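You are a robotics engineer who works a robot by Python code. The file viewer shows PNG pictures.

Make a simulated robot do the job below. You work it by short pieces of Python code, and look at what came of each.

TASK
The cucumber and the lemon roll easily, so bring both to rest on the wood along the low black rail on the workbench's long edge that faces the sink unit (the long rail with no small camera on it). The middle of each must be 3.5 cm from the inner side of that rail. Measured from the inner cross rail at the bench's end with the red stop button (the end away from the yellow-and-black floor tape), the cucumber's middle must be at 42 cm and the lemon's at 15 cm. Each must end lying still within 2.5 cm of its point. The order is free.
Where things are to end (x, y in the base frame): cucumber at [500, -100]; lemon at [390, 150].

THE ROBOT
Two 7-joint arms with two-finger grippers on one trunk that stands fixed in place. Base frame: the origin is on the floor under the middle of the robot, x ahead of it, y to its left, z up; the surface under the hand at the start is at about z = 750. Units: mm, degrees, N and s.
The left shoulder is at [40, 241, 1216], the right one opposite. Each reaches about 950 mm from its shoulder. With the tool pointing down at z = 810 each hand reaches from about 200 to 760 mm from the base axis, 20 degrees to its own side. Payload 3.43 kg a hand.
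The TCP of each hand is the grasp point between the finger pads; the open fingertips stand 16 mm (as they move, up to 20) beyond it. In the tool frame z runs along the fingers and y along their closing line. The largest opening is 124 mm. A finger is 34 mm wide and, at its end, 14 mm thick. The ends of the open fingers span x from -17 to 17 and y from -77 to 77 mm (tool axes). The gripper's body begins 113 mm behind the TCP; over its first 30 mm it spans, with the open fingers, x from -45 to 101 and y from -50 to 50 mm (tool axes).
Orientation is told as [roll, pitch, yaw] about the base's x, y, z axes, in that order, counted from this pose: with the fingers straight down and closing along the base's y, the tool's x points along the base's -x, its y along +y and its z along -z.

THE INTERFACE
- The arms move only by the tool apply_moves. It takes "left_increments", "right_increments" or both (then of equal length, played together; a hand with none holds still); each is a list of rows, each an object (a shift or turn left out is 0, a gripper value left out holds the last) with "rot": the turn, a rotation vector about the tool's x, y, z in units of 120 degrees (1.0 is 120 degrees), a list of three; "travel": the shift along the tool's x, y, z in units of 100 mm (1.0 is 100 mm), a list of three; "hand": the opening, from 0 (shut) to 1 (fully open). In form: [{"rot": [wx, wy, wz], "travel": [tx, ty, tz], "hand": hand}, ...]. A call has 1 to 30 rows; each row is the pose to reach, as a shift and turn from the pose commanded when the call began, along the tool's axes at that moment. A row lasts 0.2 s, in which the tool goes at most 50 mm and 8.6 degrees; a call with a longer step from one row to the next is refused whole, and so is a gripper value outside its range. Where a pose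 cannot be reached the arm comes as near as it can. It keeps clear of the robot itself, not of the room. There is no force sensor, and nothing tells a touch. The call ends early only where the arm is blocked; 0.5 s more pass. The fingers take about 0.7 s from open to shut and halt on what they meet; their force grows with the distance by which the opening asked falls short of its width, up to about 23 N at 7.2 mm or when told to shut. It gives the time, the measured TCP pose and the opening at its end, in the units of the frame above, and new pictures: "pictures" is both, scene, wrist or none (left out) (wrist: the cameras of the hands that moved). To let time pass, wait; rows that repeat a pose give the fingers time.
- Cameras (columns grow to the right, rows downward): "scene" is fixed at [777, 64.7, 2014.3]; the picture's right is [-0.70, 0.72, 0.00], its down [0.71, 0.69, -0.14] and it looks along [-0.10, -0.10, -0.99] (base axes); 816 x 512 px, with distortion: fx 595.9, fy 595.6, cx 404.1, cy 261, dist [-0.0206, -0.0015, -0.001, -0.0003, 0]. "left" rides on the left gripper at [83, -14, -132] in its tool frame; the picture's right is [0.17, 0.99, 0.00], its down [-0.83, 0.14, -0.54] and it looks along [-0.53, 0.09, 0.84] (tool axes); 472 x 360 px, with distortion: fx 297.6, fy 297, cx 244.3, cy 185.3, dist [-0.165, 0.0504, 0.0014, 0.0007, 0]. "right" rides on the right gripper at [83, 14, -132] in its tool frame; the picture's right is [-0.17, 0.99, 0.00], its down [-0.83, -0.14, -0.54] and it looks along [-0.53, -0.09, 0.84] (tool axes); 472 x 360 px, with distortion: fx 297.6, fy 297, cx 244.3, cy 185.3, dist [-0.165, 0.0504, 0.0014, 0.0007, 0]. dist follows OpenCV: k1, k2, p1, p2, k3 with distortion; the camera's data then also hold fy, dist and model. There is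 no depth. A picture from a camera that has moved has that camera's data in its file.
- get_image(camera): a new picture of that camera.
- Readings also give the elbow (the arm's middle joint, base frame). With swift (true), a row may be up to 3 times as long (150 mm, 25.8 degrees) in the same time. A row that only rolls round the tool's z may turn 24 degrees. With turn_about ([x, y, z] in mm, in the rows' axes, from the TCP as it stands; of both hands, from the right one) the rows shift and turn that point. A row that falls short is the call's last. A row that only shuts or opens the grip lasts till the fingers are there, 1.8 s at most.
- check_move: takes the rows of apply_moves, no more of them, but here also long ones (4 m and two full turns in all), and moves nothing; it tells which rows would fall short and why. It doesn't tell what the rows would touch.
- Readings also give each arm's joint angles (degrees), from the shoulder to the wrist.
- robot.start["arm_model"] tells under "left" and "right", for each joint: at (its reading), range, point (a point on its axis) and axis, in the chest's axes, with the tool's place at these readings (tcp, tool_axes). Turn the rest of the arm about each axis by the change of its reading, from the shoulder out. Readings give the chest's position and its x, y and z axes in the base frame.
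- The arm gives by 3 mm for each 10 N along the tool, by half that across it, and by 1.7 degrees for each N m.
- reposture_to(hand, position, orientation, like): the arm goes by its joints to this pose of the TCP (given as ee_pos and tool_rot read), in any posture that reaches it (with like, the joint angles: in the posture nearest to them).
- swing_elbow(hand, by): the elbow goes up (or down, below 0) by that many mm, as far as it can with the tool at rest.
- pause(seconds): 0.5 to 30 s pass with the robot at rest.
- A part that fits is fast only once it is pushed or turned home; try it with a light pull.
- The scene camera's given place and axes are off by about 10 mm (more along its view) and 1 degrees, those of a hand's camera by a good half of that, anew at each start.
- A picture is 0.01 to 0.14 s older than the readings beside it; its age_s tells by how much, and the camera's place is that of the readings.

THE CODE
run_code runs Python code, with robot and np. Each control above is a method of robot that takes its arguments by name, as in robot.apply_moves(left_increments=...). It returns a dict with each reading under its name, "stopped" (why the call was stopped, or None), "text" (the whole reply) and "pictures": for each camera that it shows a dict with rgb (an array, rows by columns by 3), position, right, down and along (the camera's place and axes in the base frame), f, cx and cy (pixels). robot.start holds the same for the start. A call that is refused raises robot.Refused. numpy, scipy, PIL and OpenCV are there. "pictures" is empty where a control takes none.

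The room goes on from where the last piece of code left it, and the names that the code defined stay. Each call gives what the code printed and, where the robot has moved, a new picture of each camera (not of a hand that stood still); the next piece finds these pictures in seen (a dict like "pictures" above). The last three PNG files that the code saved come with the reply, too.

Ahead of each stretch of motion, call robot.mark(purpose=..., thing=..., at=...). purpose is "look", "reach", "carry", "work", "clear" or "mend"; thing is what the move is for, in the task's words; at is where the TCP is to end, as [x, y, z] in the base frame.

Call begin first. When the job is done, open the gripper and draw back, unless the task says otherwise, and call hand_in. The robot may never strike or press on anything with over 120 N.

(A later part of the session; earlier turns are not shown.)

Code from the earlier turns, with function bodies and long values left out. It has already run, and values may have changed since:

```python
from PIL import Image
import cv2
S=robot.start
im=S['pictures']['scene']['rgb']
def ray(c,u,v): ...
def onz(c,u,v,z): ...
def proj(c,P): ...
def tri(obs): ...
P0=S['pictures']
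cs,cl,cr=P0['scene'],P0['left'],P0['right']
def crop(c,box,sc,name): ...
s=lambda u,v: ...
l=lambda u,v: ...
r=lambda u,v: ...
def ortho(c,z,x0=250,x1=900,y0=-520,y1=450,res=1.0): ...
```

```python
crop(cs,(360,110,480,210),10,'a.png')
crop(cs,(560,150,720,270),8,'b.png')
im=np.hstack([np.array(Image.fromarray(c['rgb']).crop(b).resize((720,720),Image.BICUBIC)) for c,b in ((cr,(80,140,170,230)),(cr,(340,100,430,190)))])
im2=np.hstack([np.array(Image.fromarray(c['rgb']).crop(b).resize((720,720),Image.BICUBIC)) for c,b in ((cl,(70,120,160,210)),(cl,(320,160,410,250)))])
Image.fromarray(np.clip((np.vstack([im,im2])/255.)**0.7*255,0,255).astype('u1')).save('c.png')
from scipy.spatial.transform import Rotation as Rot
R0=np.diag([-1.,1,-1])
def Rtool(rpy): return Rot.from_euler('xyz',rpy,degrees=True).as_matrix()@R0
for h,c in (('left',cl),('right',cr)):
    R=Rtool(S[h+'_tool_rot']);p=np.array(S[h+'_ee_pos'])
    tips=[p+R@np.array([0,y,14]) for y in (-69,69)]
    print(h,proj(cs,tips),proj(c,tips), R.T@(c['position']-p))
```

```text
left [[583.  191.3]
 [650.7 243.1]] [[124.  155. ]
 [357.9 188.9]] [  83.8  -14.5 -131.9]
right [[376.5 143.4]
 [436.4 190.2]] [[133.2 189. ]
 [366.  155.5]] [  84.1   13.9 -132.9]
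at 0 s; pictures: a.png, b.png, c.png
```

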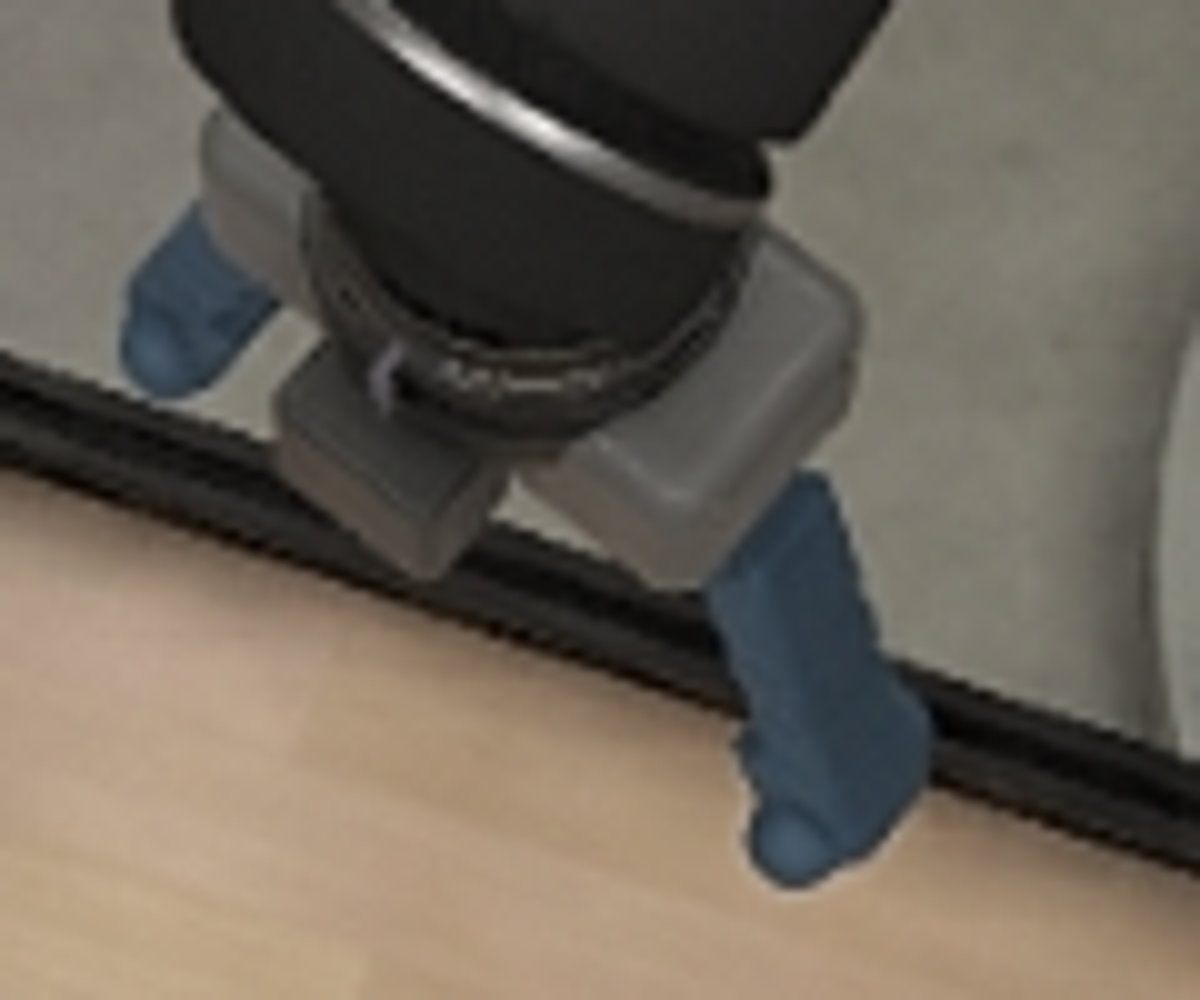

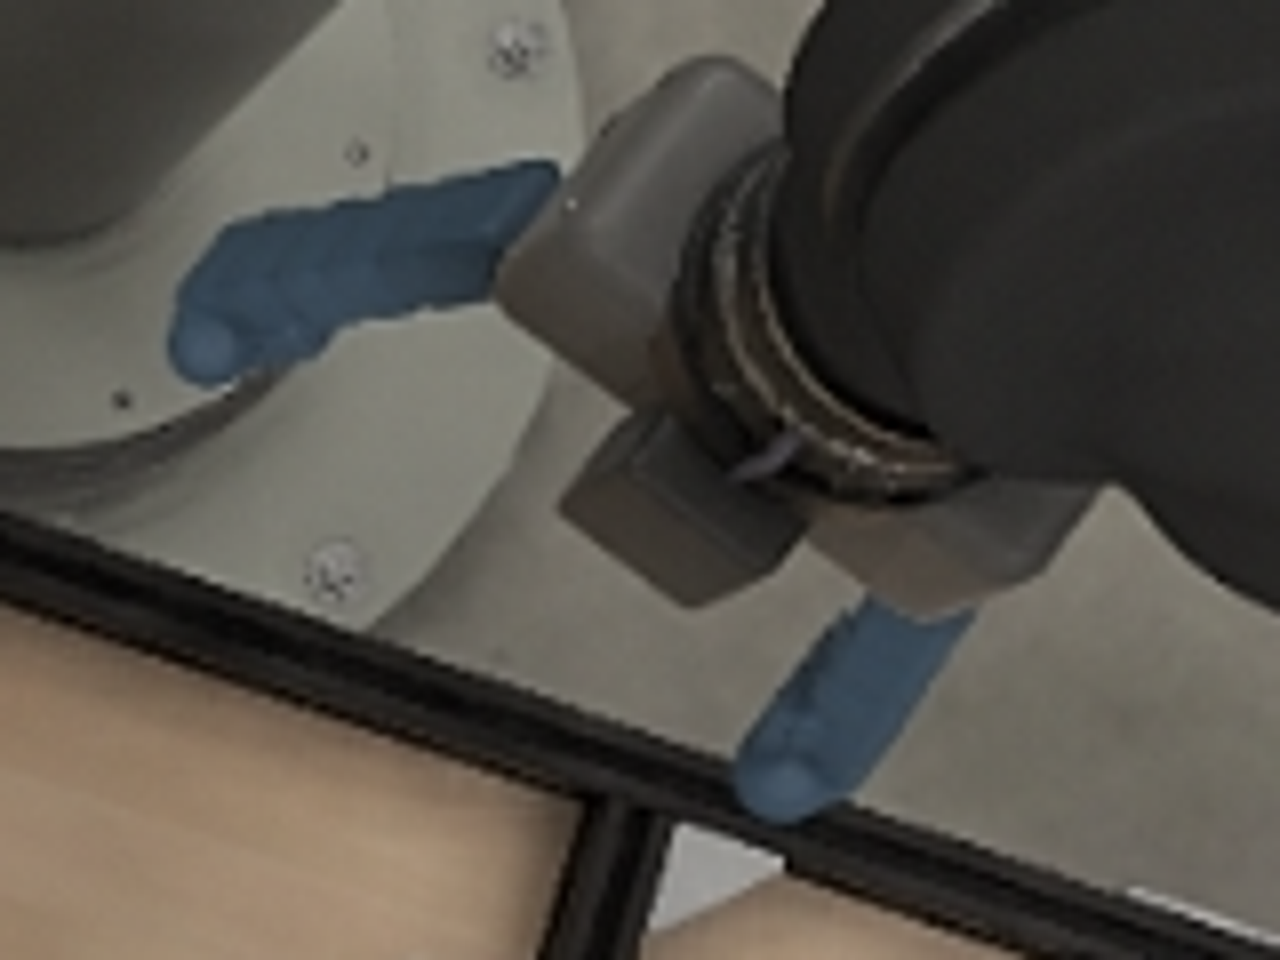

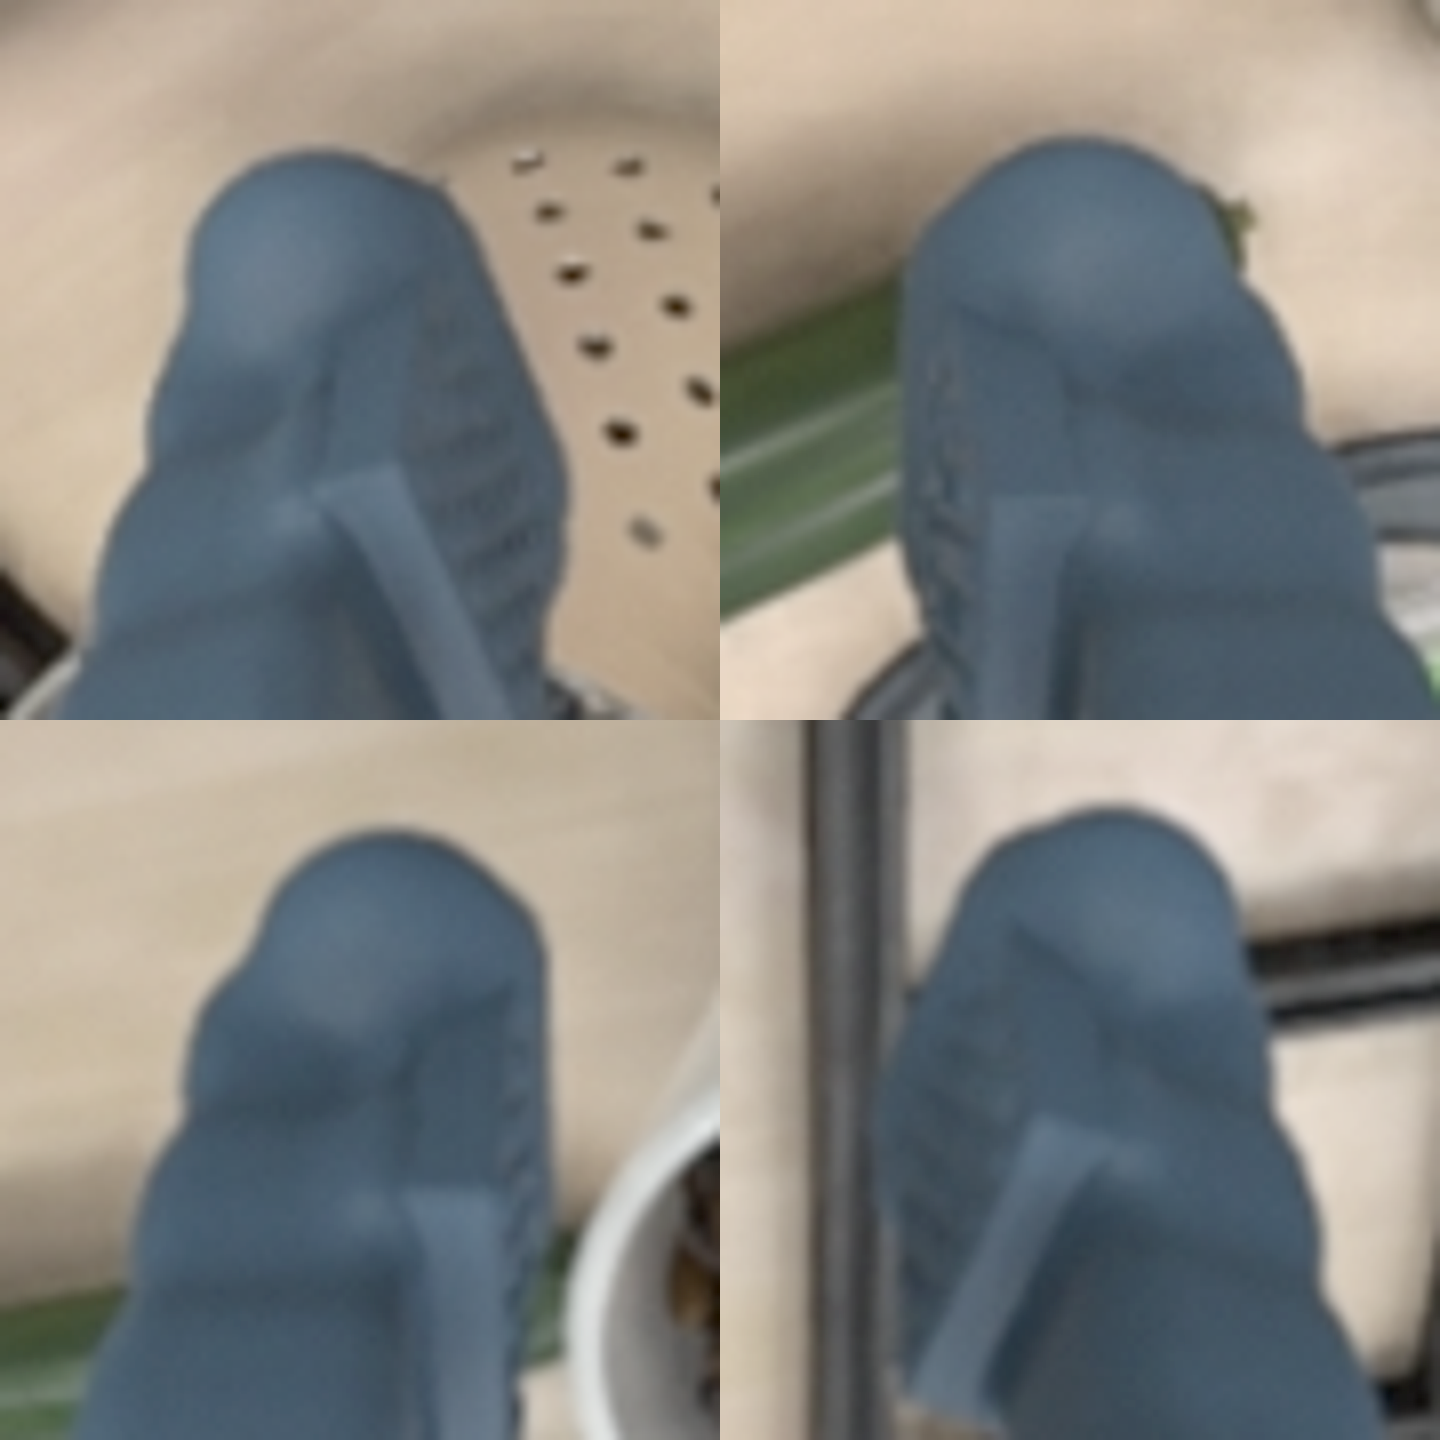

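```python
from scipy.optimize import least_squares
def o2px(c,col,row,z=750,x0=250,y0=-520,res=.625):
    return proj(c,[x0+row*res,y0+col*res,z])[0]
views={}
def addview(name,c,kind,rd=None):
    d=dict(c=c,kind=kind)
    if kind!='scene': d['R']=Rtool(rd[kind+'_tool_rot']);d['p']=np.array(rd[kind+'_ee_pos'])
    views[name]=d
addview('s0',cs,'scene');addview('l0',cl,'left',S);addview('r0',cr,'right',S)
def corr(v,par):
    c=dict(v['c']);A=np.array([c['right'],c['down'],c['along']]).T
    q=par[v['kind']]
    c['position']=np.array(c['position'])+A@q[:3]
    A=A@Rot.from_rotvec(np.radians(q[3:])).as_matrix()
    c['right'],c['down'],c['along']=A.T
    return c
obs={} # name -> (list of (view,u,v,sigma), zmode)
def O(name,zmode,**kw): obs[name]=([(k,)+tuple(v) for k,v in kw.items()],zmode)
os_=lambda a,b:o2px(cs,a,b);ol_=lambda a,b:o2px(cl,a,b);or_=lambda a,b:o2px(cr,a,b)
O('knotA',0,s0=os_(743,378),l0=ol_(738,407),r0=or_(741,388))
O('B1',0,s0=os_(577,513),l0=ol_(568,540),r0=or_(573,521))
O('B2',0,s0=os_(598,560),l0=ol_(593,590),r0=or_(596,570))
O('knotC',0,s0=os_(1147,891),l0=ol_(1135,916),r0=or_(1143,902))
O('plankD',0,s0=os_(1474,873),l0=ol_(1462,900))
O('spoonend',None,s0=os_(1268,157),l0=ol_(1255,190))
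O('tongA',None,s0=os_(1384,812),l0=ol_(1373,853))
O('tongTop',None,s0=os_(1300,543),l0=ol_(1290,598))
O('stem',None,s0=os_(928,577),r0=or_(937,595))
O('tabP',None,s0=os_(1036,650),r0=or_(1033,661))
O('tabT',None,s0=os_(729,787),r0=or_(727,795))
O('gussetL',None,s0=os_(1349,15),l0=ol_(1340,60))
O('lemonC',None,s0=os_(1261,708),l0=ol_(1254,778))
O('potrim',None,s0=os_(1080,408),l0=ol_(1051,641))
fing=[('r0','bump',-1,1,118.1,173.1),('r0','bump',1,1,385.6,133.1),('l0','bump',-1,1,118.1,149.4),('l0','bump',1,1,370,185),
('r0','pad',-1,1,129.75,198.1),('r0','pad',1,1,373.75,162.1),('l0','pad',-1,1,132.1,179),('l0','pad',1,1,360.25,209.75)]
sf=[('r0',-1,376.5,145.5),('r0',1,439.3,194.5),('l0',-1,586,193.1),('l0',1,657.5,247.9)]
def solve(verbose=True):
    names=list(obs)
    X0=[]
    for n in names:
        X0+=list(tri([(views[o[0]]['c'],o[1],o[2]) for o in obs[n][0]])[0])
    x0=np.r_[np.zeros(18),750,9,69,8,17,58,-10,X0]
    def unpack(x): return dict(scene=x[:6],left=x[6:12],right=x[12:18])
    def res(x):
        par=unpack(x);C={k:corr(v,par) for k,v in views.items()}
        r=list(x[:6]/[7,7,12,.7,.7,.7])+list(x[6:12]/[4,4,6,.5,.5,.5])+list(x[12:18]/[4,4,6,.5,.5,.5])+[(x[18]-750)/5]
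        F=dict(bump=x[19:22],pad=x[22:25])
        r+=list((F['bump']-[9,69,8])/[2,2,2])+list((F['pad']-[17,58,-10])/[1.5,5,8])
        for v,k,sy,sx,u,w in fing:
            V=views[v];r+=list((proj(C[v],V['p']+V['R']@(F[k]*[sx,sy,1]))[0]-[u-.5,w-.5])/1.2)
        for v,sy,u,w in sf:
            V=views[v];r+=list((proj(C['s0'],V['p']+V['R']@(F['bump']*[-1,sy,1]))[0]-[u-.5,w-.5])/1.0)
        for i,n in enumerate(names):
            P=x[25+3*i:28+3*i]
            for o in obs[n][0]: r+=list((proj(C[o[0]],P)[0]-o[1:3])/0.8)
            if obs[n][1] is not None: r.append((P[2]-x[18]-obs[n][1])/0.5)
        return np.array(r)
    sol=least_squares(res,x0,loss='soft_l1')
    x=sol.x;cov=np.linalg.inv(sol.jac.T@sol.jac);sd=np.sqrt(np.diag(cov))
    if verbose:
        print('cost',sol.cost,unpack(x),'table',x[18],sd[18],'finger',x[19:25])
        for i,n in enumerate(names): print(n,x[25+3*i:28+3*i],sd[25+3*i:28+3*i])
    return unpack(x),x[18],{n:x[25+3*i:28+3*i] for i,n in enumerate(names)}
par,zt,PT=solve()
C={k:corr(v,par) for k,v in views.items()}
```

```text
cost 8.47672691239937 {'scene': array([-3.1, -0.5,  7.5, -0.1, -0.4,  0.2]), 'left': array([ 0.1, -4.3, -4.4,  0.2,  0.1,  0.2]), 'right': array([-2.5,  1.7,  5.8, -0.1, -0.1,  0.1])} table 749.1791705610511 3.3741820043982638 finger [ 12.9  71.4   7.9  15.1  53.6 -22.3]
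knotA [497.5 -60.8 749.1] [1.5 1.2 3.4]
B1 [ 580.  -165.5  749.2] [1.6 1.5 3.4]
B2 [ 610.5 -151.1  749.2] [1.8 1.5 3.4]
knotC [816.8 188.2 749.2] [2.7 2.  3.4]
plankD [806.1 392.2 749.2] [3.  2.8 3.4]
spoonend [361.9 264.3 749.9] [1.8 2.3 6.5]
tongA [768.  333.8 758. ] [2.8 2.5 4.6]
tongTop [603.7 280.  769.1] [2.3 2.1 4.5]
stem [621.8  53.8 760.2] [1.9 1.8 4.2]
tabP [667.  119.7 749.5] [2.2 2.  4.2]
tabT [750.9 -70.3 748.7] [2.6 1.7 4.4]
gussetL [281.  311.4 766.7] [2.2 3.1 7.6]
lemonC [704.6 255.6 776. ] [2.5 2.  4.3]
potrim [543.8 138.2 880.5] [1.7 1.2 3.5]
at 0 s; pictures: none, as the robot has not moved
```

```python
np.set_printoptions(suppress=True,precision=2)
def so(col,row,z): return onz(C['s0'],*os_(col,row),z)
def lo(col,row,z): return onz(C['l0'],*ol_(col,row),z)
def ro(col,row,z): return onz(C['r0'],*or_(col,row),z)
print('cuc ends',so(490,770,770),so(925,578,770))
print('cuc sides',so(690,645,770),so(722,714,770))
print('rail scene base',so(1268,56,749),so(700,315,749),so(47,615,749))
print('rail left top',lo(1258,96,769),lo(470,457,769))
print('rail right top',ro(48,636,769),ro(690,335,769))
print('pot rim',so(950,408,880),so(1210,408,880))
print('tomato rim',tri([(C['s0'],*os_(505,900)),(C['r0'],(705+.5)/3-.5,(810+.5)/3-.5)]))
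print('utensil1 tip',tri([(C['s0'],*os_(252,838)),(C['r0'],(423+.5)/3-.5,(993+.5)/3-.5)]))
print('utensil2 tip',so(280,520,950),so(280,520,1000))
print('holder rim',so(390,690,880),so(168,690,880))
print('lemon',so(1238,651,776),so(1290,776,776),so(1213,725,776),so(1309,690,776))
print('tongs',so(1310,655,765),so(1330,700,765),so(1362,765,760))
def rows_for(hand,rd,poses):
    R=Rtool(rd[hand+'_tool_rot']);p=np.array(rd[hand+'_ee_pos']);out=[]
    for P,RR,g in poses:
        d=dict(rot=(Rot.from_matrix(R.T@RR).as_rotvec()/np.radians(120)).tolist(),travel=(R.T@(np.array(P)-p)/100).tolist())
        if g is not None:d['hand']=float(g)
        out.append(d)
    return out
for yaw in (-65.5,114.5):
    ps=[([680,-76,880],Rtool([0,0,yaw]),None),([680,-76,772],Rtool([0,0,yaw]),None),([680,-76,850],Rtool([0,0,yaw]),None),([508,-100,850],Rtool([0,0,yaw]),None),([508,-100,772],Rtool([0,0,yaw]),None)]
    print(yaw,robot.check_move(right_increments=rows_for('right',S,ps))['text'])
for yaw in (24,):
    ps=[([705,256,950],Rtool([0,0,yaw]),None),([705,256,776],Rtool([0,0,yaw]),None),([705,256,950],Rtool([0,0,yaw]),None),([395,150,950],Rtool([0,0,yaw]),None),([395,150,776],Rtool([0,0,yaw]),None)]
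    print(yaw,robot.check_move(left_increments=rows_for('left',S,ps))['text'])
```

```text
cuc ends [ 740.87 -215.08  770.  ] [624.36  51.36 770.  ]
cuc sides [664.83 -92.41 770.  ] [707.04 -72.98 770.  ]
rail scene base [299.13 264.71 749.  ] [458.14 -88.08 749.  ] [ 643.03 -495.22  749.  ]
rail left top [302.59 261.12 769.  ] [ 517.78 -211.51  769.  ]
rail right top [ 641.02 -473.67  769.  ] [464.72 -95.68 769.  ]
pot rim [543.59  66.42 880.  ] [544.08 210.99 880.  ]
tomato rim (array([ 818.9, -196.6,  813.3]), [0.2, 0.2])
utensil1 tip (array([ 781.6, -303.1,  938. ]), [0.5, 0.5])
utensil2 tip [ 615.38 -284.1   950.  ] [ 623.08 -267.76 1000.  ]
holder rim [ 699.44 -246.08  880.  ] [ 699.07 -369.94  880.  ]
lemon [670.04 241.54 776.  ] [746.08 273.01 776.  ] [714.95 226.27 776.  ] [693.86 284.63 776.  ]
tongs [671.66 287.27 765.  ] [699.27 299.49 765.  ] [739.02 320.09 760.  ]
-65.5 every row is in reach
114.5 every row is in reach
24 every row is in reach
at 0 s; pictures: scene
```

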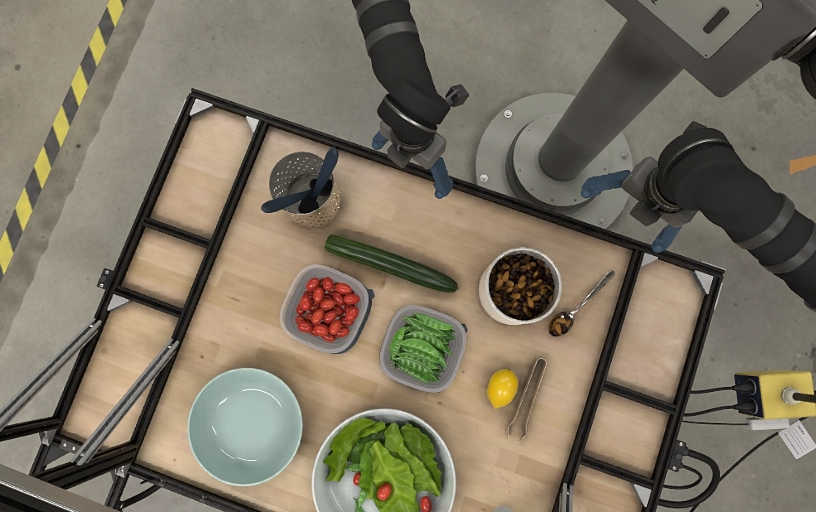

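```python
from scipy.spatial.transform import Slerp
# cucumber centroid from scene mask
oi=ortho(C['s0'],770,550,850,-300,120,1.0).astype(int)
m=((oi[...,1]>=oi[...,0]-2)&(oi.sum(2)<330)).astype('u1')
m=cv2.morphologyEx(m,cv2.MORPH_CLOSE,np.ones((7,7)));m=cv2.morphologyEx(m,cv2.MORPH_OPEN,np.ones((5,5)))
n_,lab=cv2.connectedComponents(m);mm=lab==lab[683-550,-82+300]
pts=np.argwhere(mm)+[550,-300];c0=pts.mean(0);u_,s_,vt=np.linalg.svd(pts-c0,full_matrices=False);ax=vt[0]*np.sign(vt[0][0])
a=(pts-c0)@ax;h,e=np.histogram(a,np.arange(-155,156,10));print(c0,ax,np.degrees(np.arctan2(ax[0],-ax[1])),a.min(),a.max(),h/10,'vol centroid',((e[:-1]+5)*h**2).sum()/(h**2).sum())
cmd={h:(np.array(S[h+'_ee_pos'],float),Rtool(S[h+'_tool_rot']),1.0) for h in('left','right')}
def plan(hand,wps,vmax=40,wmax=7.5,rad=40,ramp=2.0):
    """wps: list of (pos,R,grip); rounded corners, eased ends"""
    pts=[cmd[hand]]+[(np.array(p,float),R,g) for p,R,g in wps]
    dense=[]
    for (p0,Ra,g0),(p1,Rb,g1) in zip(pts[:-1],pts[1:]):
        rv=Rot.from_matrix(Rb@Ra.T).as_rotvec()
        T=max(np.linalg.norm(p1-p0)/vmax,np.degrees(np.linalg.norm(rv))/wmax,0.05);n=max(int(T*40),2)
        for t in np.arange(n)/n:
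            Rr=Rot.from_rotvec(rv*t).as_matrix()@Ra
            dense.append(np.r_[p0+(p1-p0)*t,Rot.from_matrix(Rr@pts[0][1].T).as_rotvec(),g0+(g1-g0)*t])
    dense.append(np.r_[pts[-1][0],Rot.from_matrix(pts[-1][1]@pts[0][1].T).as_rotvec(),pts[-1][2]])
    D=np.array(dense);k=int(ramp*40)
    D=np.vstack([np.repeat(D[:1],k,0),D,np.repeat(D[-1:],k,0)])
    Ds=np.stack([np.convolve(D[:,i],np.ones(k+1)/(k+1),'valid') for i in range(7)],1)
    N=int(np.ceil((len(Ds)-1)/40));idx=np.linspace(0,len(Ds)-1,N+1)[1:].round().astype(int)
    return [(Ds[i,:3],Rot.from_rotvec(Ds[i,3:6]).as_matrix()@pts[0][1],float(np.clip(Ds[i,6],0,1))) for i in idx]
def mkrows(hand,poses):
    p,R,g=cmd[hand]
    return [dict(rot=(Rot.from_matrix(R.T@RR).as_rotvec()/np.radians(120)).tolist(),travel=(R.T@(np.array(P)-p)/100).tolist(),hand=float(gg)) for P,RR,gg in poses]
last={}
def run(hand,poses,pictures='both'):
    r=robot.apply_moves(**{hand+'_increments':mkrows(hand,poses)},pictures=pictures)
    cmd[hand]=(np.array(poses[-1][0],float),poses[-1][1],poses[-1][2]);last[hand]=r
    print(len(poses),'rows; stopped',r['stopped'],'t',r['time'],r[hand+'_ee_pos'],r[hand+'_tool_rot'],r[hand+'_gripper_width'],r[hand+'_joint angles'],r[hand+'_elbow'])
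    return r
Rc=Rtool([0,0,-66.2])
ps=plan('right',[([683,-82,865],Rc,0.6)])
for p in ps: print(p[0],round(p[2],2))
print(robot.check_move(right_increments=mkrows('right',ps))['text'])
robot.mark(purpose='reach',thing='cucumber',at=[683,-82,774])
r1=run('right',ps)
Image.fromarray(r1['pictures']['right']['rgb']).resize((472*3,360*3),Image.BICUBIC).save('right.png')
```

```text
[683.31 -88.42] [ 0.41 -0.91] 24.259333935381612 -151.38387009885275 140.52107839815525 [ 9.1 25.4 32.1 35.4 38.1 39.4 41.  42.5 42.6 42.8 43.2 42.9 43.2 43.4
 43.1 43.3 43.2 43.6 43.5 43.5 43.7 43.2 43.2 43.1 42.5 43.2 42.6 41.2
 38.7 15.6  0. ] vol centroid 2.9644836763665845
[ 548.51 -154.71  993.54] 0.99
[ 558.61 -149.25  983.88] 0.96
[ 572.33 -141.83  970.77] 0.92
[ 586.43 -134.21  957.29] 0.88
[ 600.18 -126.78  944.16] 0.84
[ 613.92 -119.35  931.02] 0.8
[ 628.02 -111.72  917.54] 0.76
[ 641.77 -104.29  904.41] 0.72
[655.87 -96.67 890.93] 0.68
[669.59 -89.25 877.82] 0.64
[679.69 -83.79 868.16] 0.61
[683. -82. 865.] 0.6
every row is in reach
12 rows; stopped None t 3.4 [681.4, -83.0, 865.6] [-0.1, 0.0, -66.2] 78.8 [84.4, 7.5, -100.1, 45.1, 121.9, -93.8, 132.0] [405.9, -258.9, 1175.5]
at 3 s; pictures: scene, right, right.png
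```

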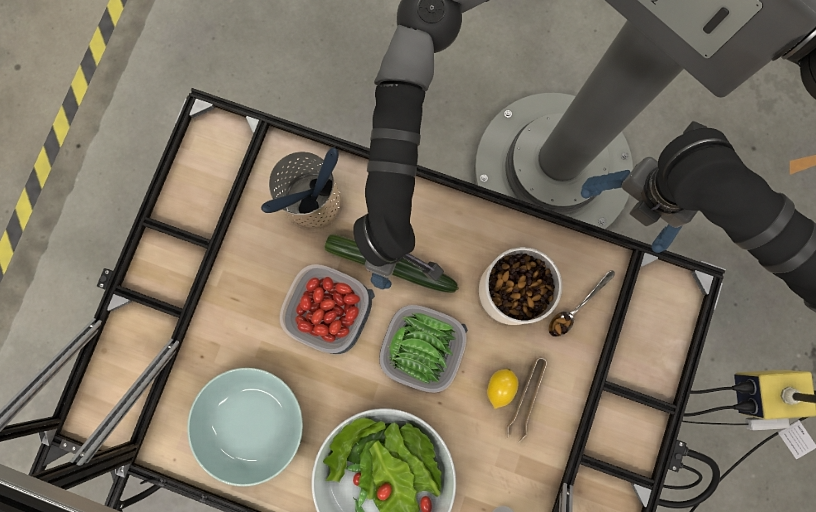

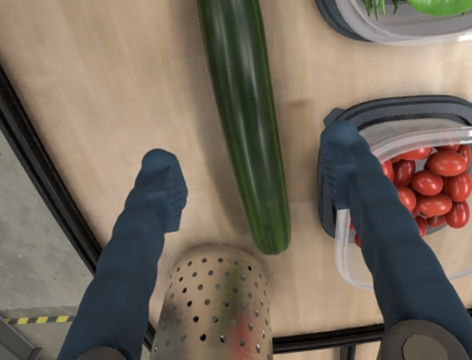

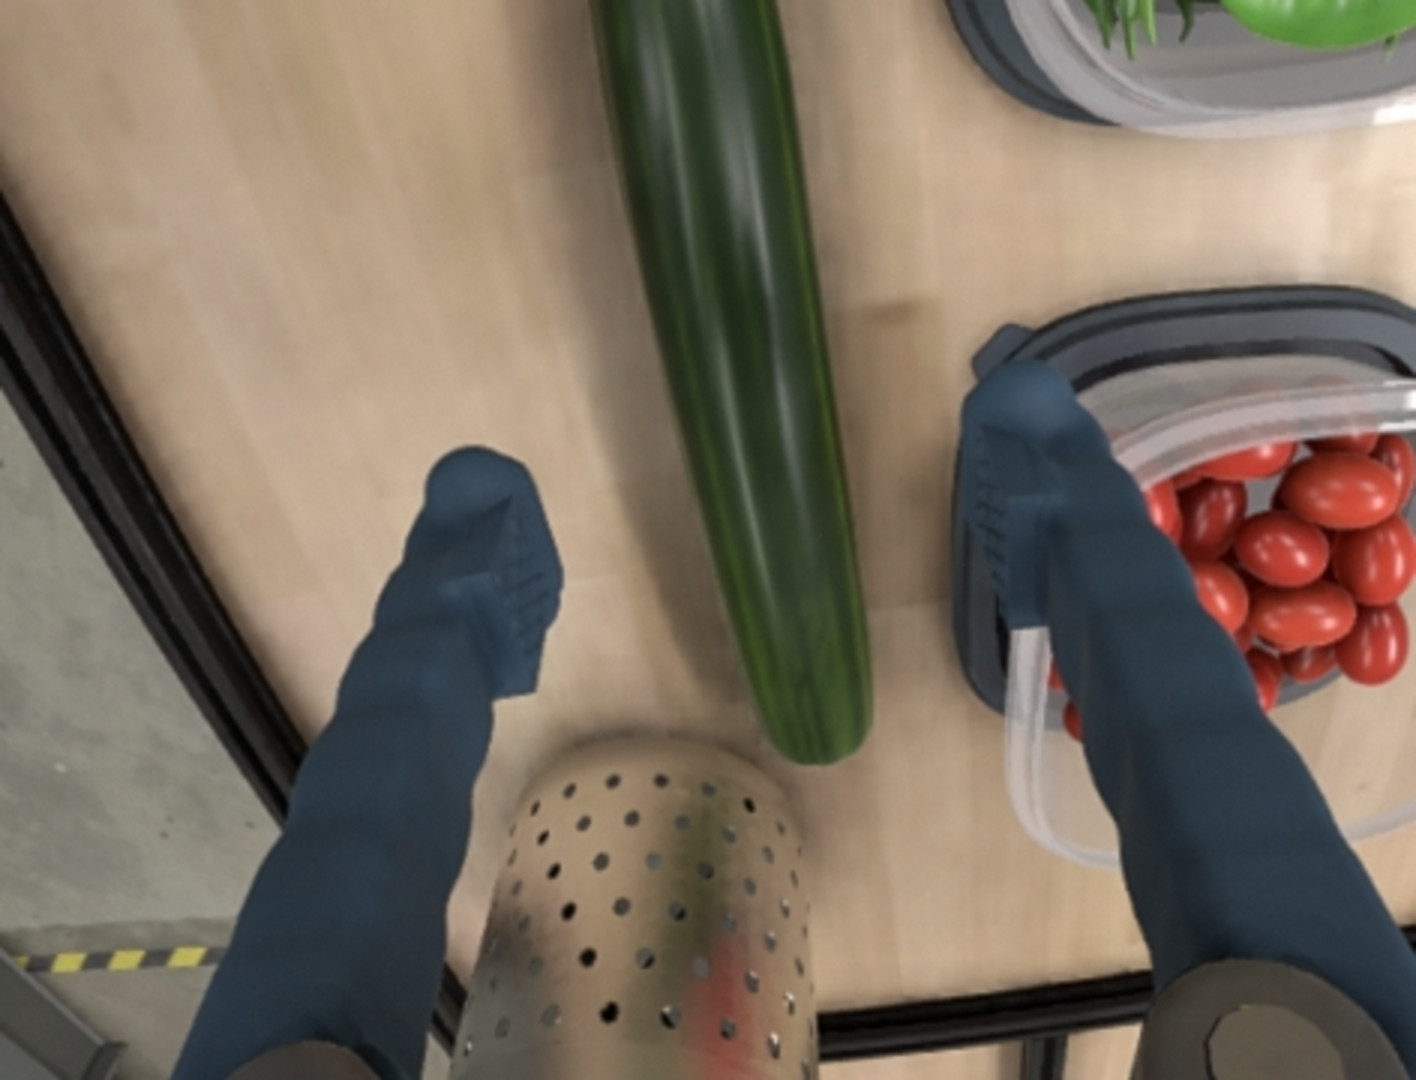

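```python
g=robot.get_image(camera='right');print(g['text'])
c1=g['pictures']['right'];addview('r1',c1,'right',g if 'right_ee_pos' in g else r1)
C={k:corr(v,par) for k,v in views.items()}
box=dict(x0=450,x1=850,y0=-330,y1=70,res=0.5)
Image.fromarray(np.hstack([ortho(C['s0'],749,**box),ortho(C['r1'],749,**box)])).save('a.png')
Image.fromarray(np.hstack([ortho(C['r0'],749,**box),ortho(C['r1'],770,**box)])).save('b.png')
```

```text
taken
at 3 s; pictures: a.png, b.png
```

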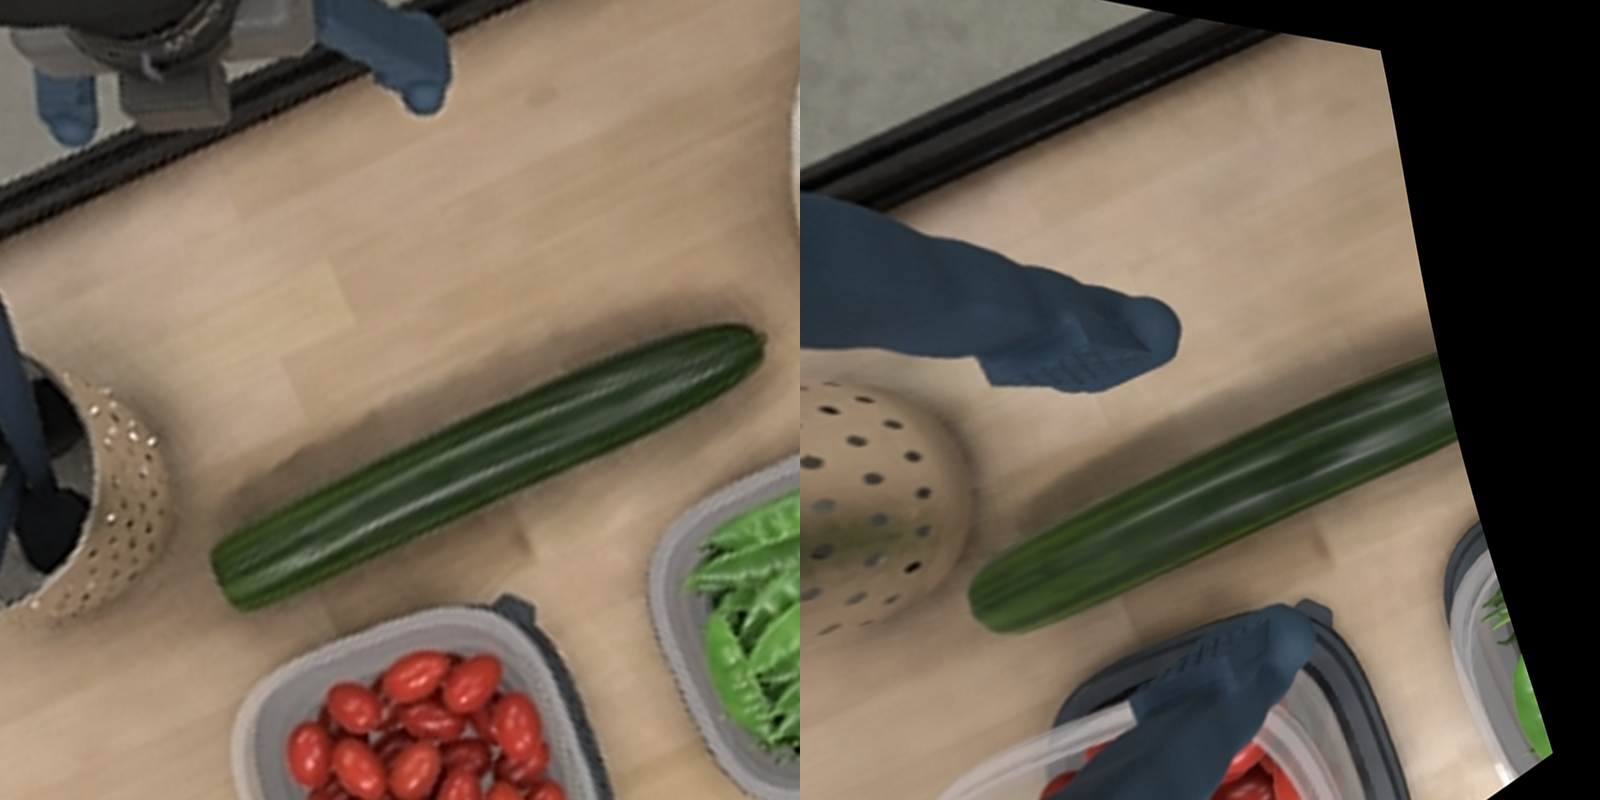

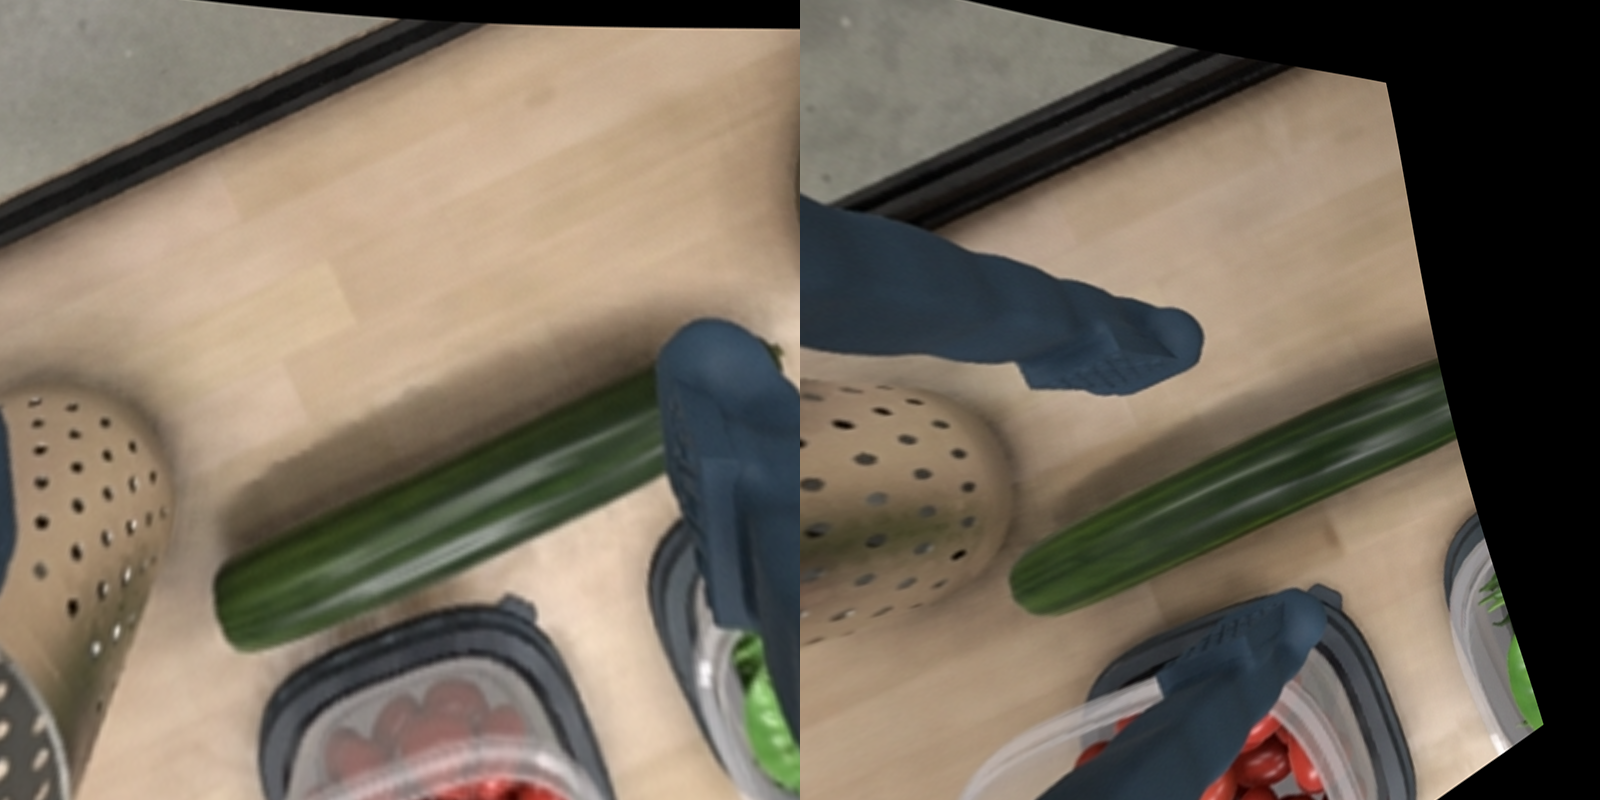

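```python
def bo(view,col,row,z=749,box=box): return tuple(proj(C[view],[box['x0']+row*box['res'],box['y0']+col*box['res'],z])[0])
obs['tabT'][0].append(('r1',)+bo('r1',513,607))
O('plE',0,s0=bo('s0',531,554),r1=bo('r1',530,557))
O('plF',0,s0=bo('s0',305,424),r0=bo('r0',304,424),r1=bo('r1',238,420) ) if False else None
O('cucEnd',None,s0=bo('s0',226,582),r1=bo('r1',182,612))  if False else None
par,zt,PT=solve(False);print(par,zt)
C={k:corr(v,par) for k,v in views.items()}
Rc=Rtool([0,0,-65.8])
ps=plan('right',[([686.5,-86,835],Rc,0.54),([686.5,-86,774],Rc,0.54)],vmax=28)
robot.mark(purpose='reach',thing='cucumber',at=[686.5,-86,774])
ps.append((ps[-1][0],Rc,0.0))
r2=run('right',ps)
Image.fromarray(r2['pictures']['right']['rgb']).resize((472*3,360*3),Image.BICUBIC).save('right.png')
```

```text
{'scene': array([-2.54,  0.15,  5.74, -0.12, -0.46,  0.29]), 'left': array([ 0.4 , -5.  , -4.91,  0.04, -0.  ,  0.18]), 'right': array([-2.08,  0.55,  5.09, -0.41, -0.31,  0.07])} 749.0439815873766
7 rows; stopped None t 5.9 [686.6, -87.0, 775.1] [-0.2, -0.1, -65.8] 38.9 [75.2, 0.3, -98.6, 28.0, 115.9, -86.9, 119.9] [393.0, -212.3, 1116.7]
at 6 s; pictures: scene, right, right.png
```

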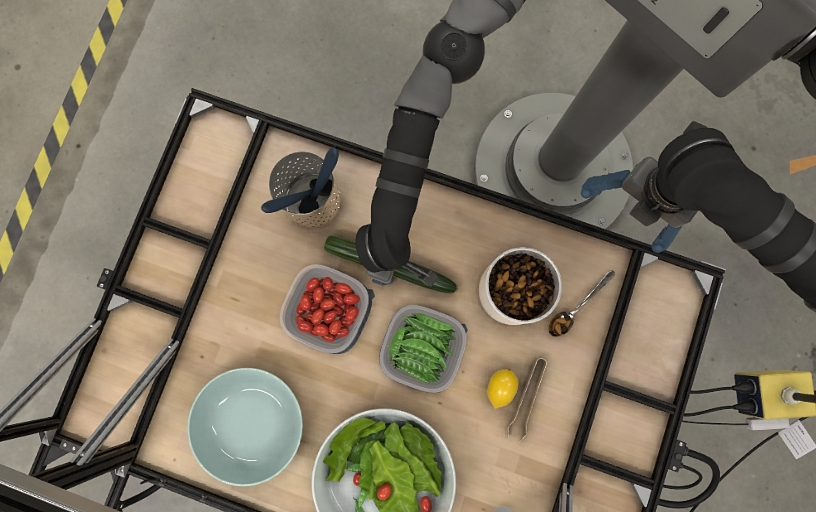

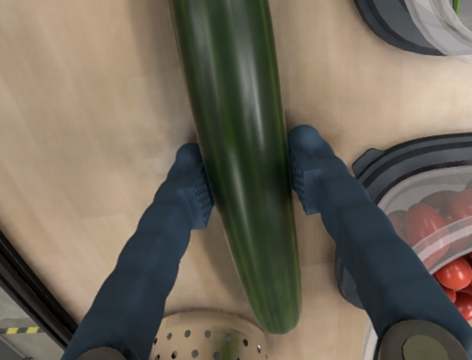

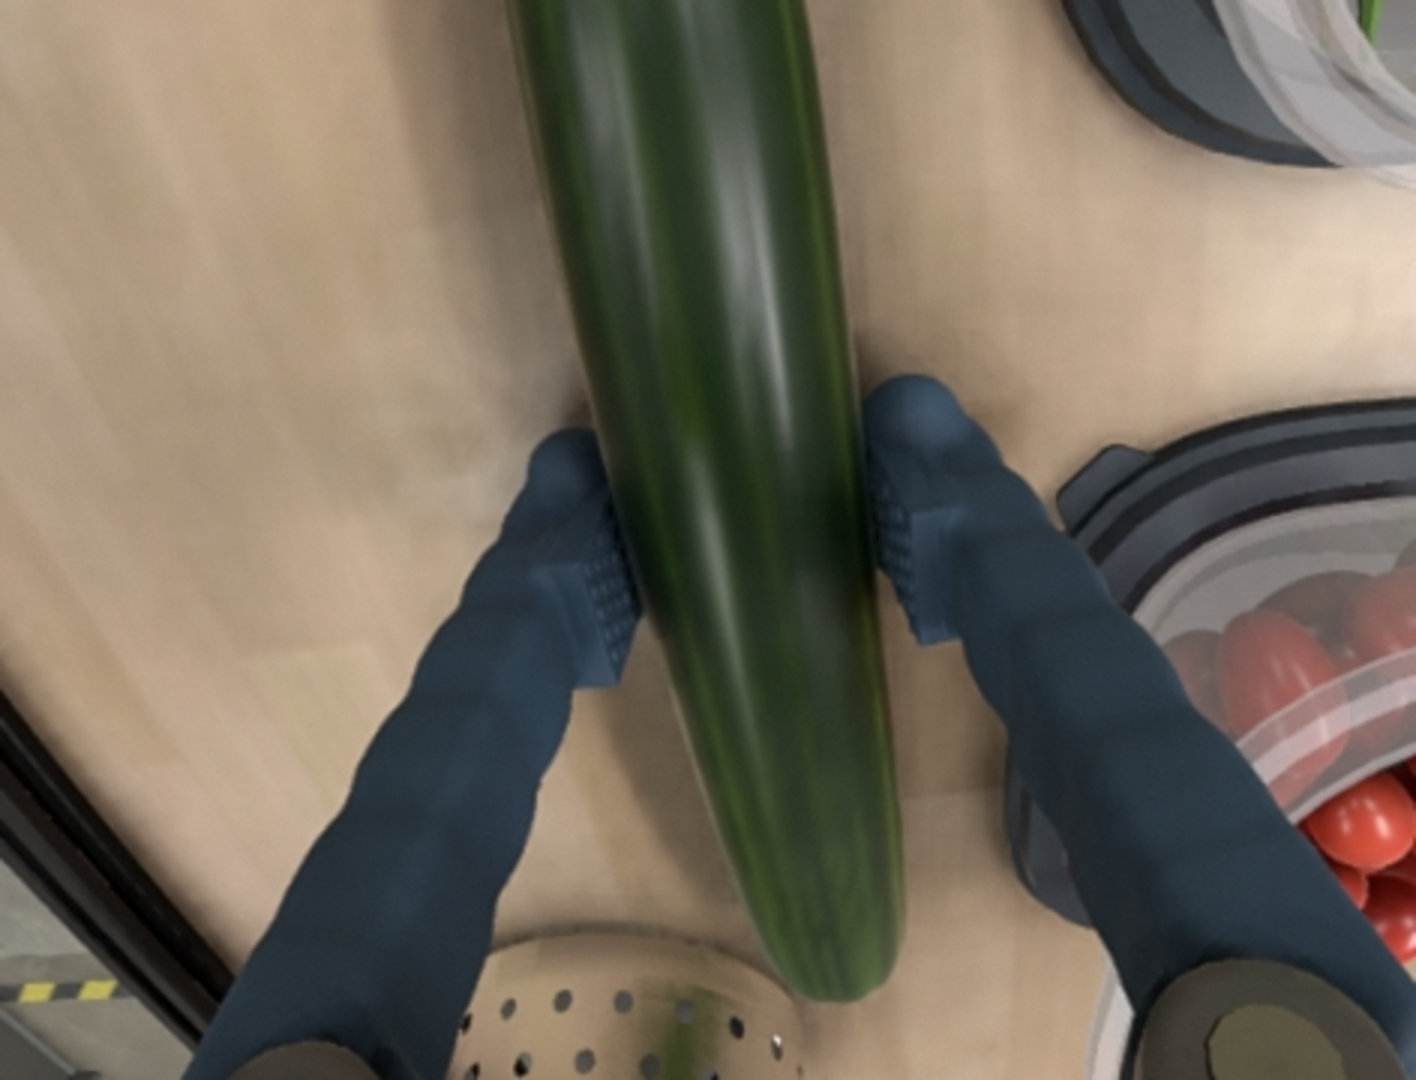

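```python
addview('r2',r2['pictures']['right'],'right',r2)
nv=np.array([.911,.4123]);tv=np.array([.4123,-.911])
def NS(n,s,z): return np.r_[n*nv+s*tv,z]
Rp=Rtool([0,0,-65.65])
ps=plan('right',[([686.5,-86,822],Rc,0),(NS(440,306,822),Rp,0),(NS(429,302,802),Rp,0)],vmax=28)
for P,R,g in ps:
    off=P[:2]-[686.5,-86]
    e1=[np.array(q)+off for q in ((728,-223),(741,-217),(754,-209))];e2=[np.array(q)+off for q in((622,55),(612,42),(636,50))]
    print(P,round(min(np.linalg.norm(e-[697,-305])-63 for e in e1)),round(min(np.linalg.norm(e-[544,138])-72 for e in e2)))
robot.mark(purpose='carry',thing='cucumber',at=NS(428,302,774).tolist())
r3=run('right',ps)
Image.fromarray(r3['pictures']['right']['rgb']).resize((472*3,360*3),Image.BICUBIC).save('right.png')
```

```text
[686.5  -86.   780.13] 25 42
[686.32 -86.01 798.  ] 25 42
[677.95 -86.61 816.2 ] 21 37
[657.82 -88.04 822.  ] 17 26
[631.94 -89.88 822.  ] 19 18
[606.05 -91.73 822.  ] 27 17
[580.17 -93.57 822.  ] 38 23
[554.29 -95.41 821.99] 52 33
[531.13 -97.08 816.32] 67 46
[518.45 -98.01 807.19] 76 54
[515.33 -98.25 802.  ] 79 56
11 rows; stopped None t 8.6 [516.1, -98.5, 802.1] [-0.1, -0.2, -65.8] 38.9 [84.3, 26.2, -109.1, 93.7, 106.4, -81.7, 158.8] [380.9, -377.9, 1169.8]
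at 9 s; pictures: scene, right, right.png
```

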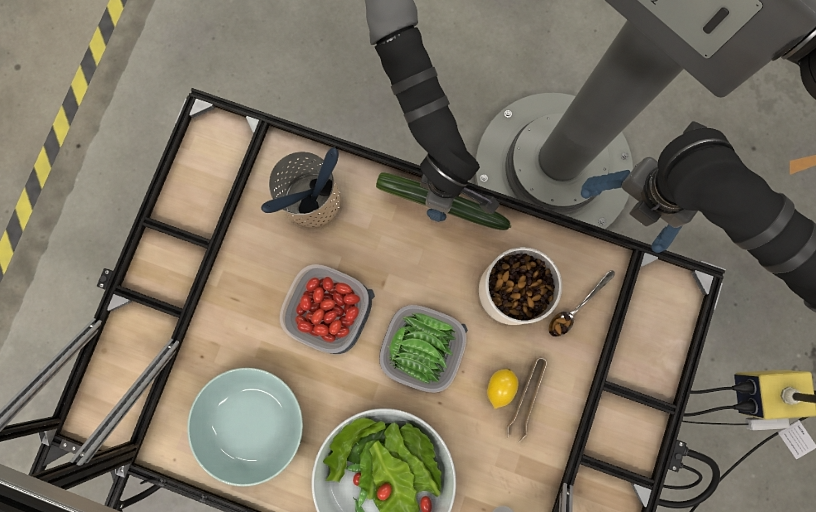

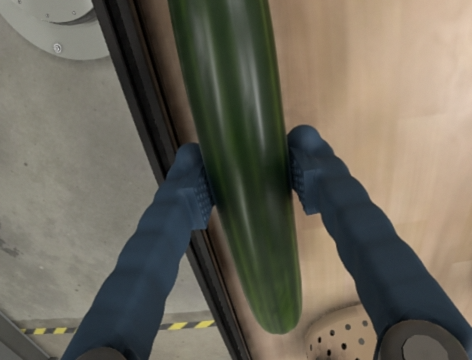

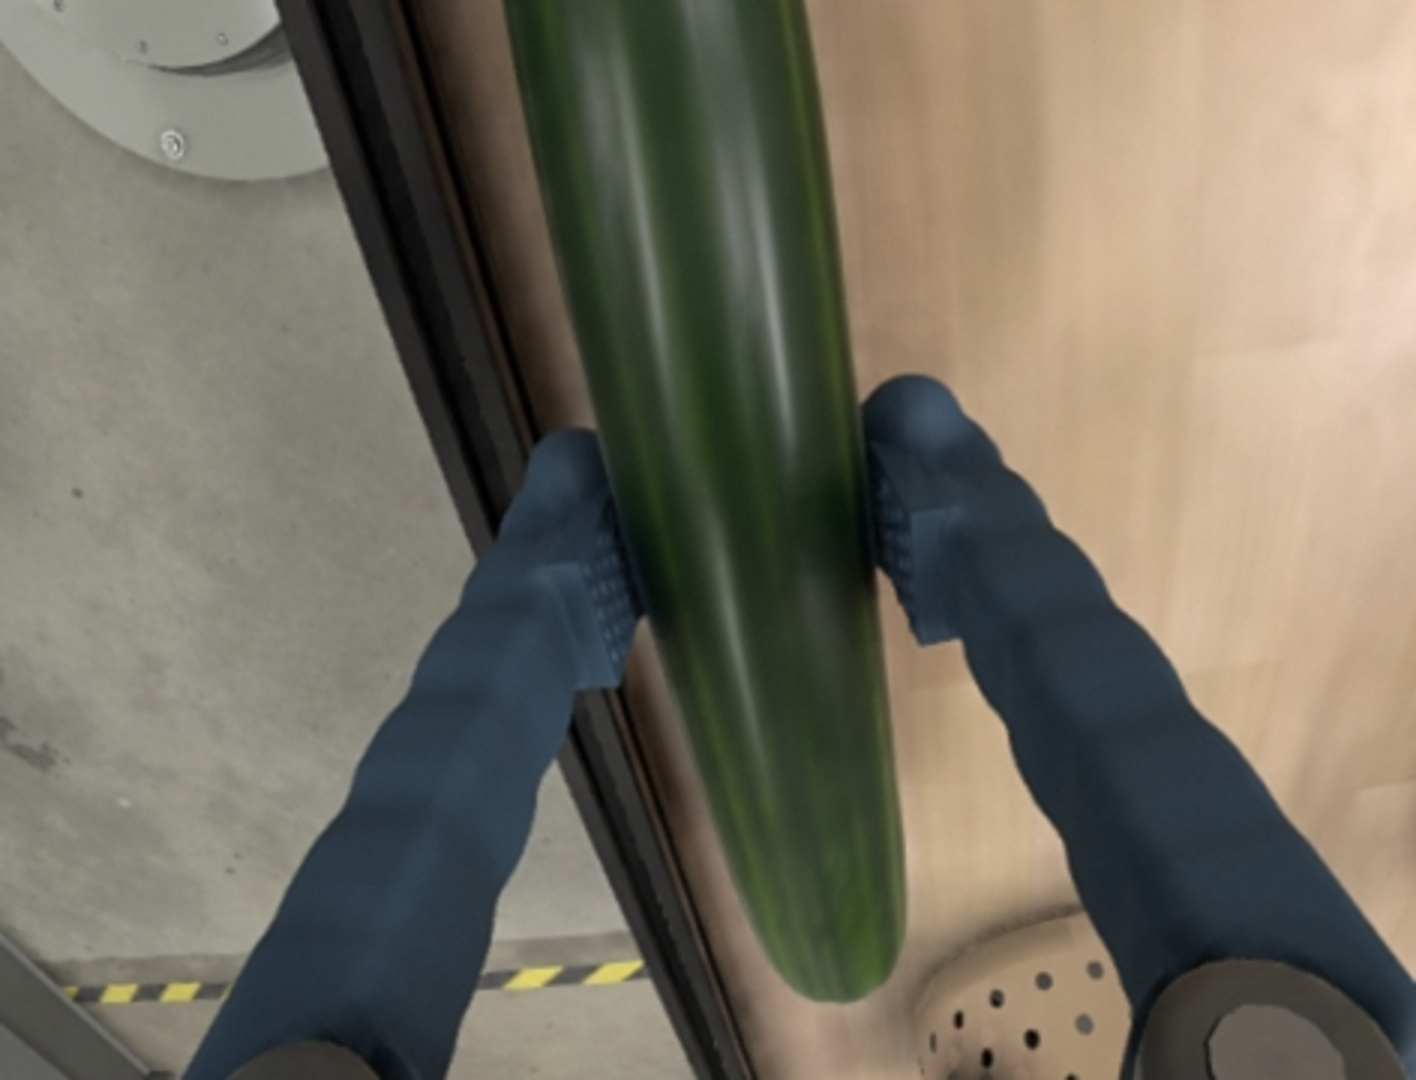

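```python
addview('r3',r3['pictures']['right'],'right',r3)
C={k:corr(v,par) for k,v in views.items()}
def ns(P): return np.array([P[:2]@nv,P[:2]@tv,P[2]])
h3=lambda u,v:((u+.5)/3-.5,(v+.5)/3-.5)
for nm,u,v,z in (('base',417,0,749),('base',537,425,749),('base',752,1078,749),('base',622,690,749),('topin',378,0,769),('topin',515,470,769),('topout',274,0,769),('topout',476,555,769),('topout',697,1078,769)):
    print(nm,ns(onz(C['r3'],*h3(u,v),z)))
print('tcp',ns(np.array(r3['right_ee_pos'])))
# finger outer points
V=views['r3']
for u,v,zz in ((528,470,12),(500,535,0)):
    print('finger',ns(onz(C['r3'],*h3(u,v),V['p'][2]-zz)))
im=np.array(Image.fromarray(r3['pictures']['right']['rgb']).crop((70,0,260,190)).resize((1140,1140),Image.BICUBIC))
Image.fromarray(((im/255.)**0.5*255).astype('u1')).save('a.png')
```

```text
base [383.58 208.23 749.  ]
base [382.58 297.23 749.  ]
base [381.72 606.5  749.  ]
base [382.74 377.52 749.  ]
topin [383.44 208.25 769.  ]
topin [381.58 298.12 769.  ]
topout [365.81 203.93 769.  ]
topout [366.53 316.91 769.  ]
topout [367.32 561.25 769.  ]
tcp [429.56 302.52 802.1 ]
finger [391.72 288.77 790.1 ]
finger [387.37 294.51 802.1 ]
at 9 s; pictures: a.png
```

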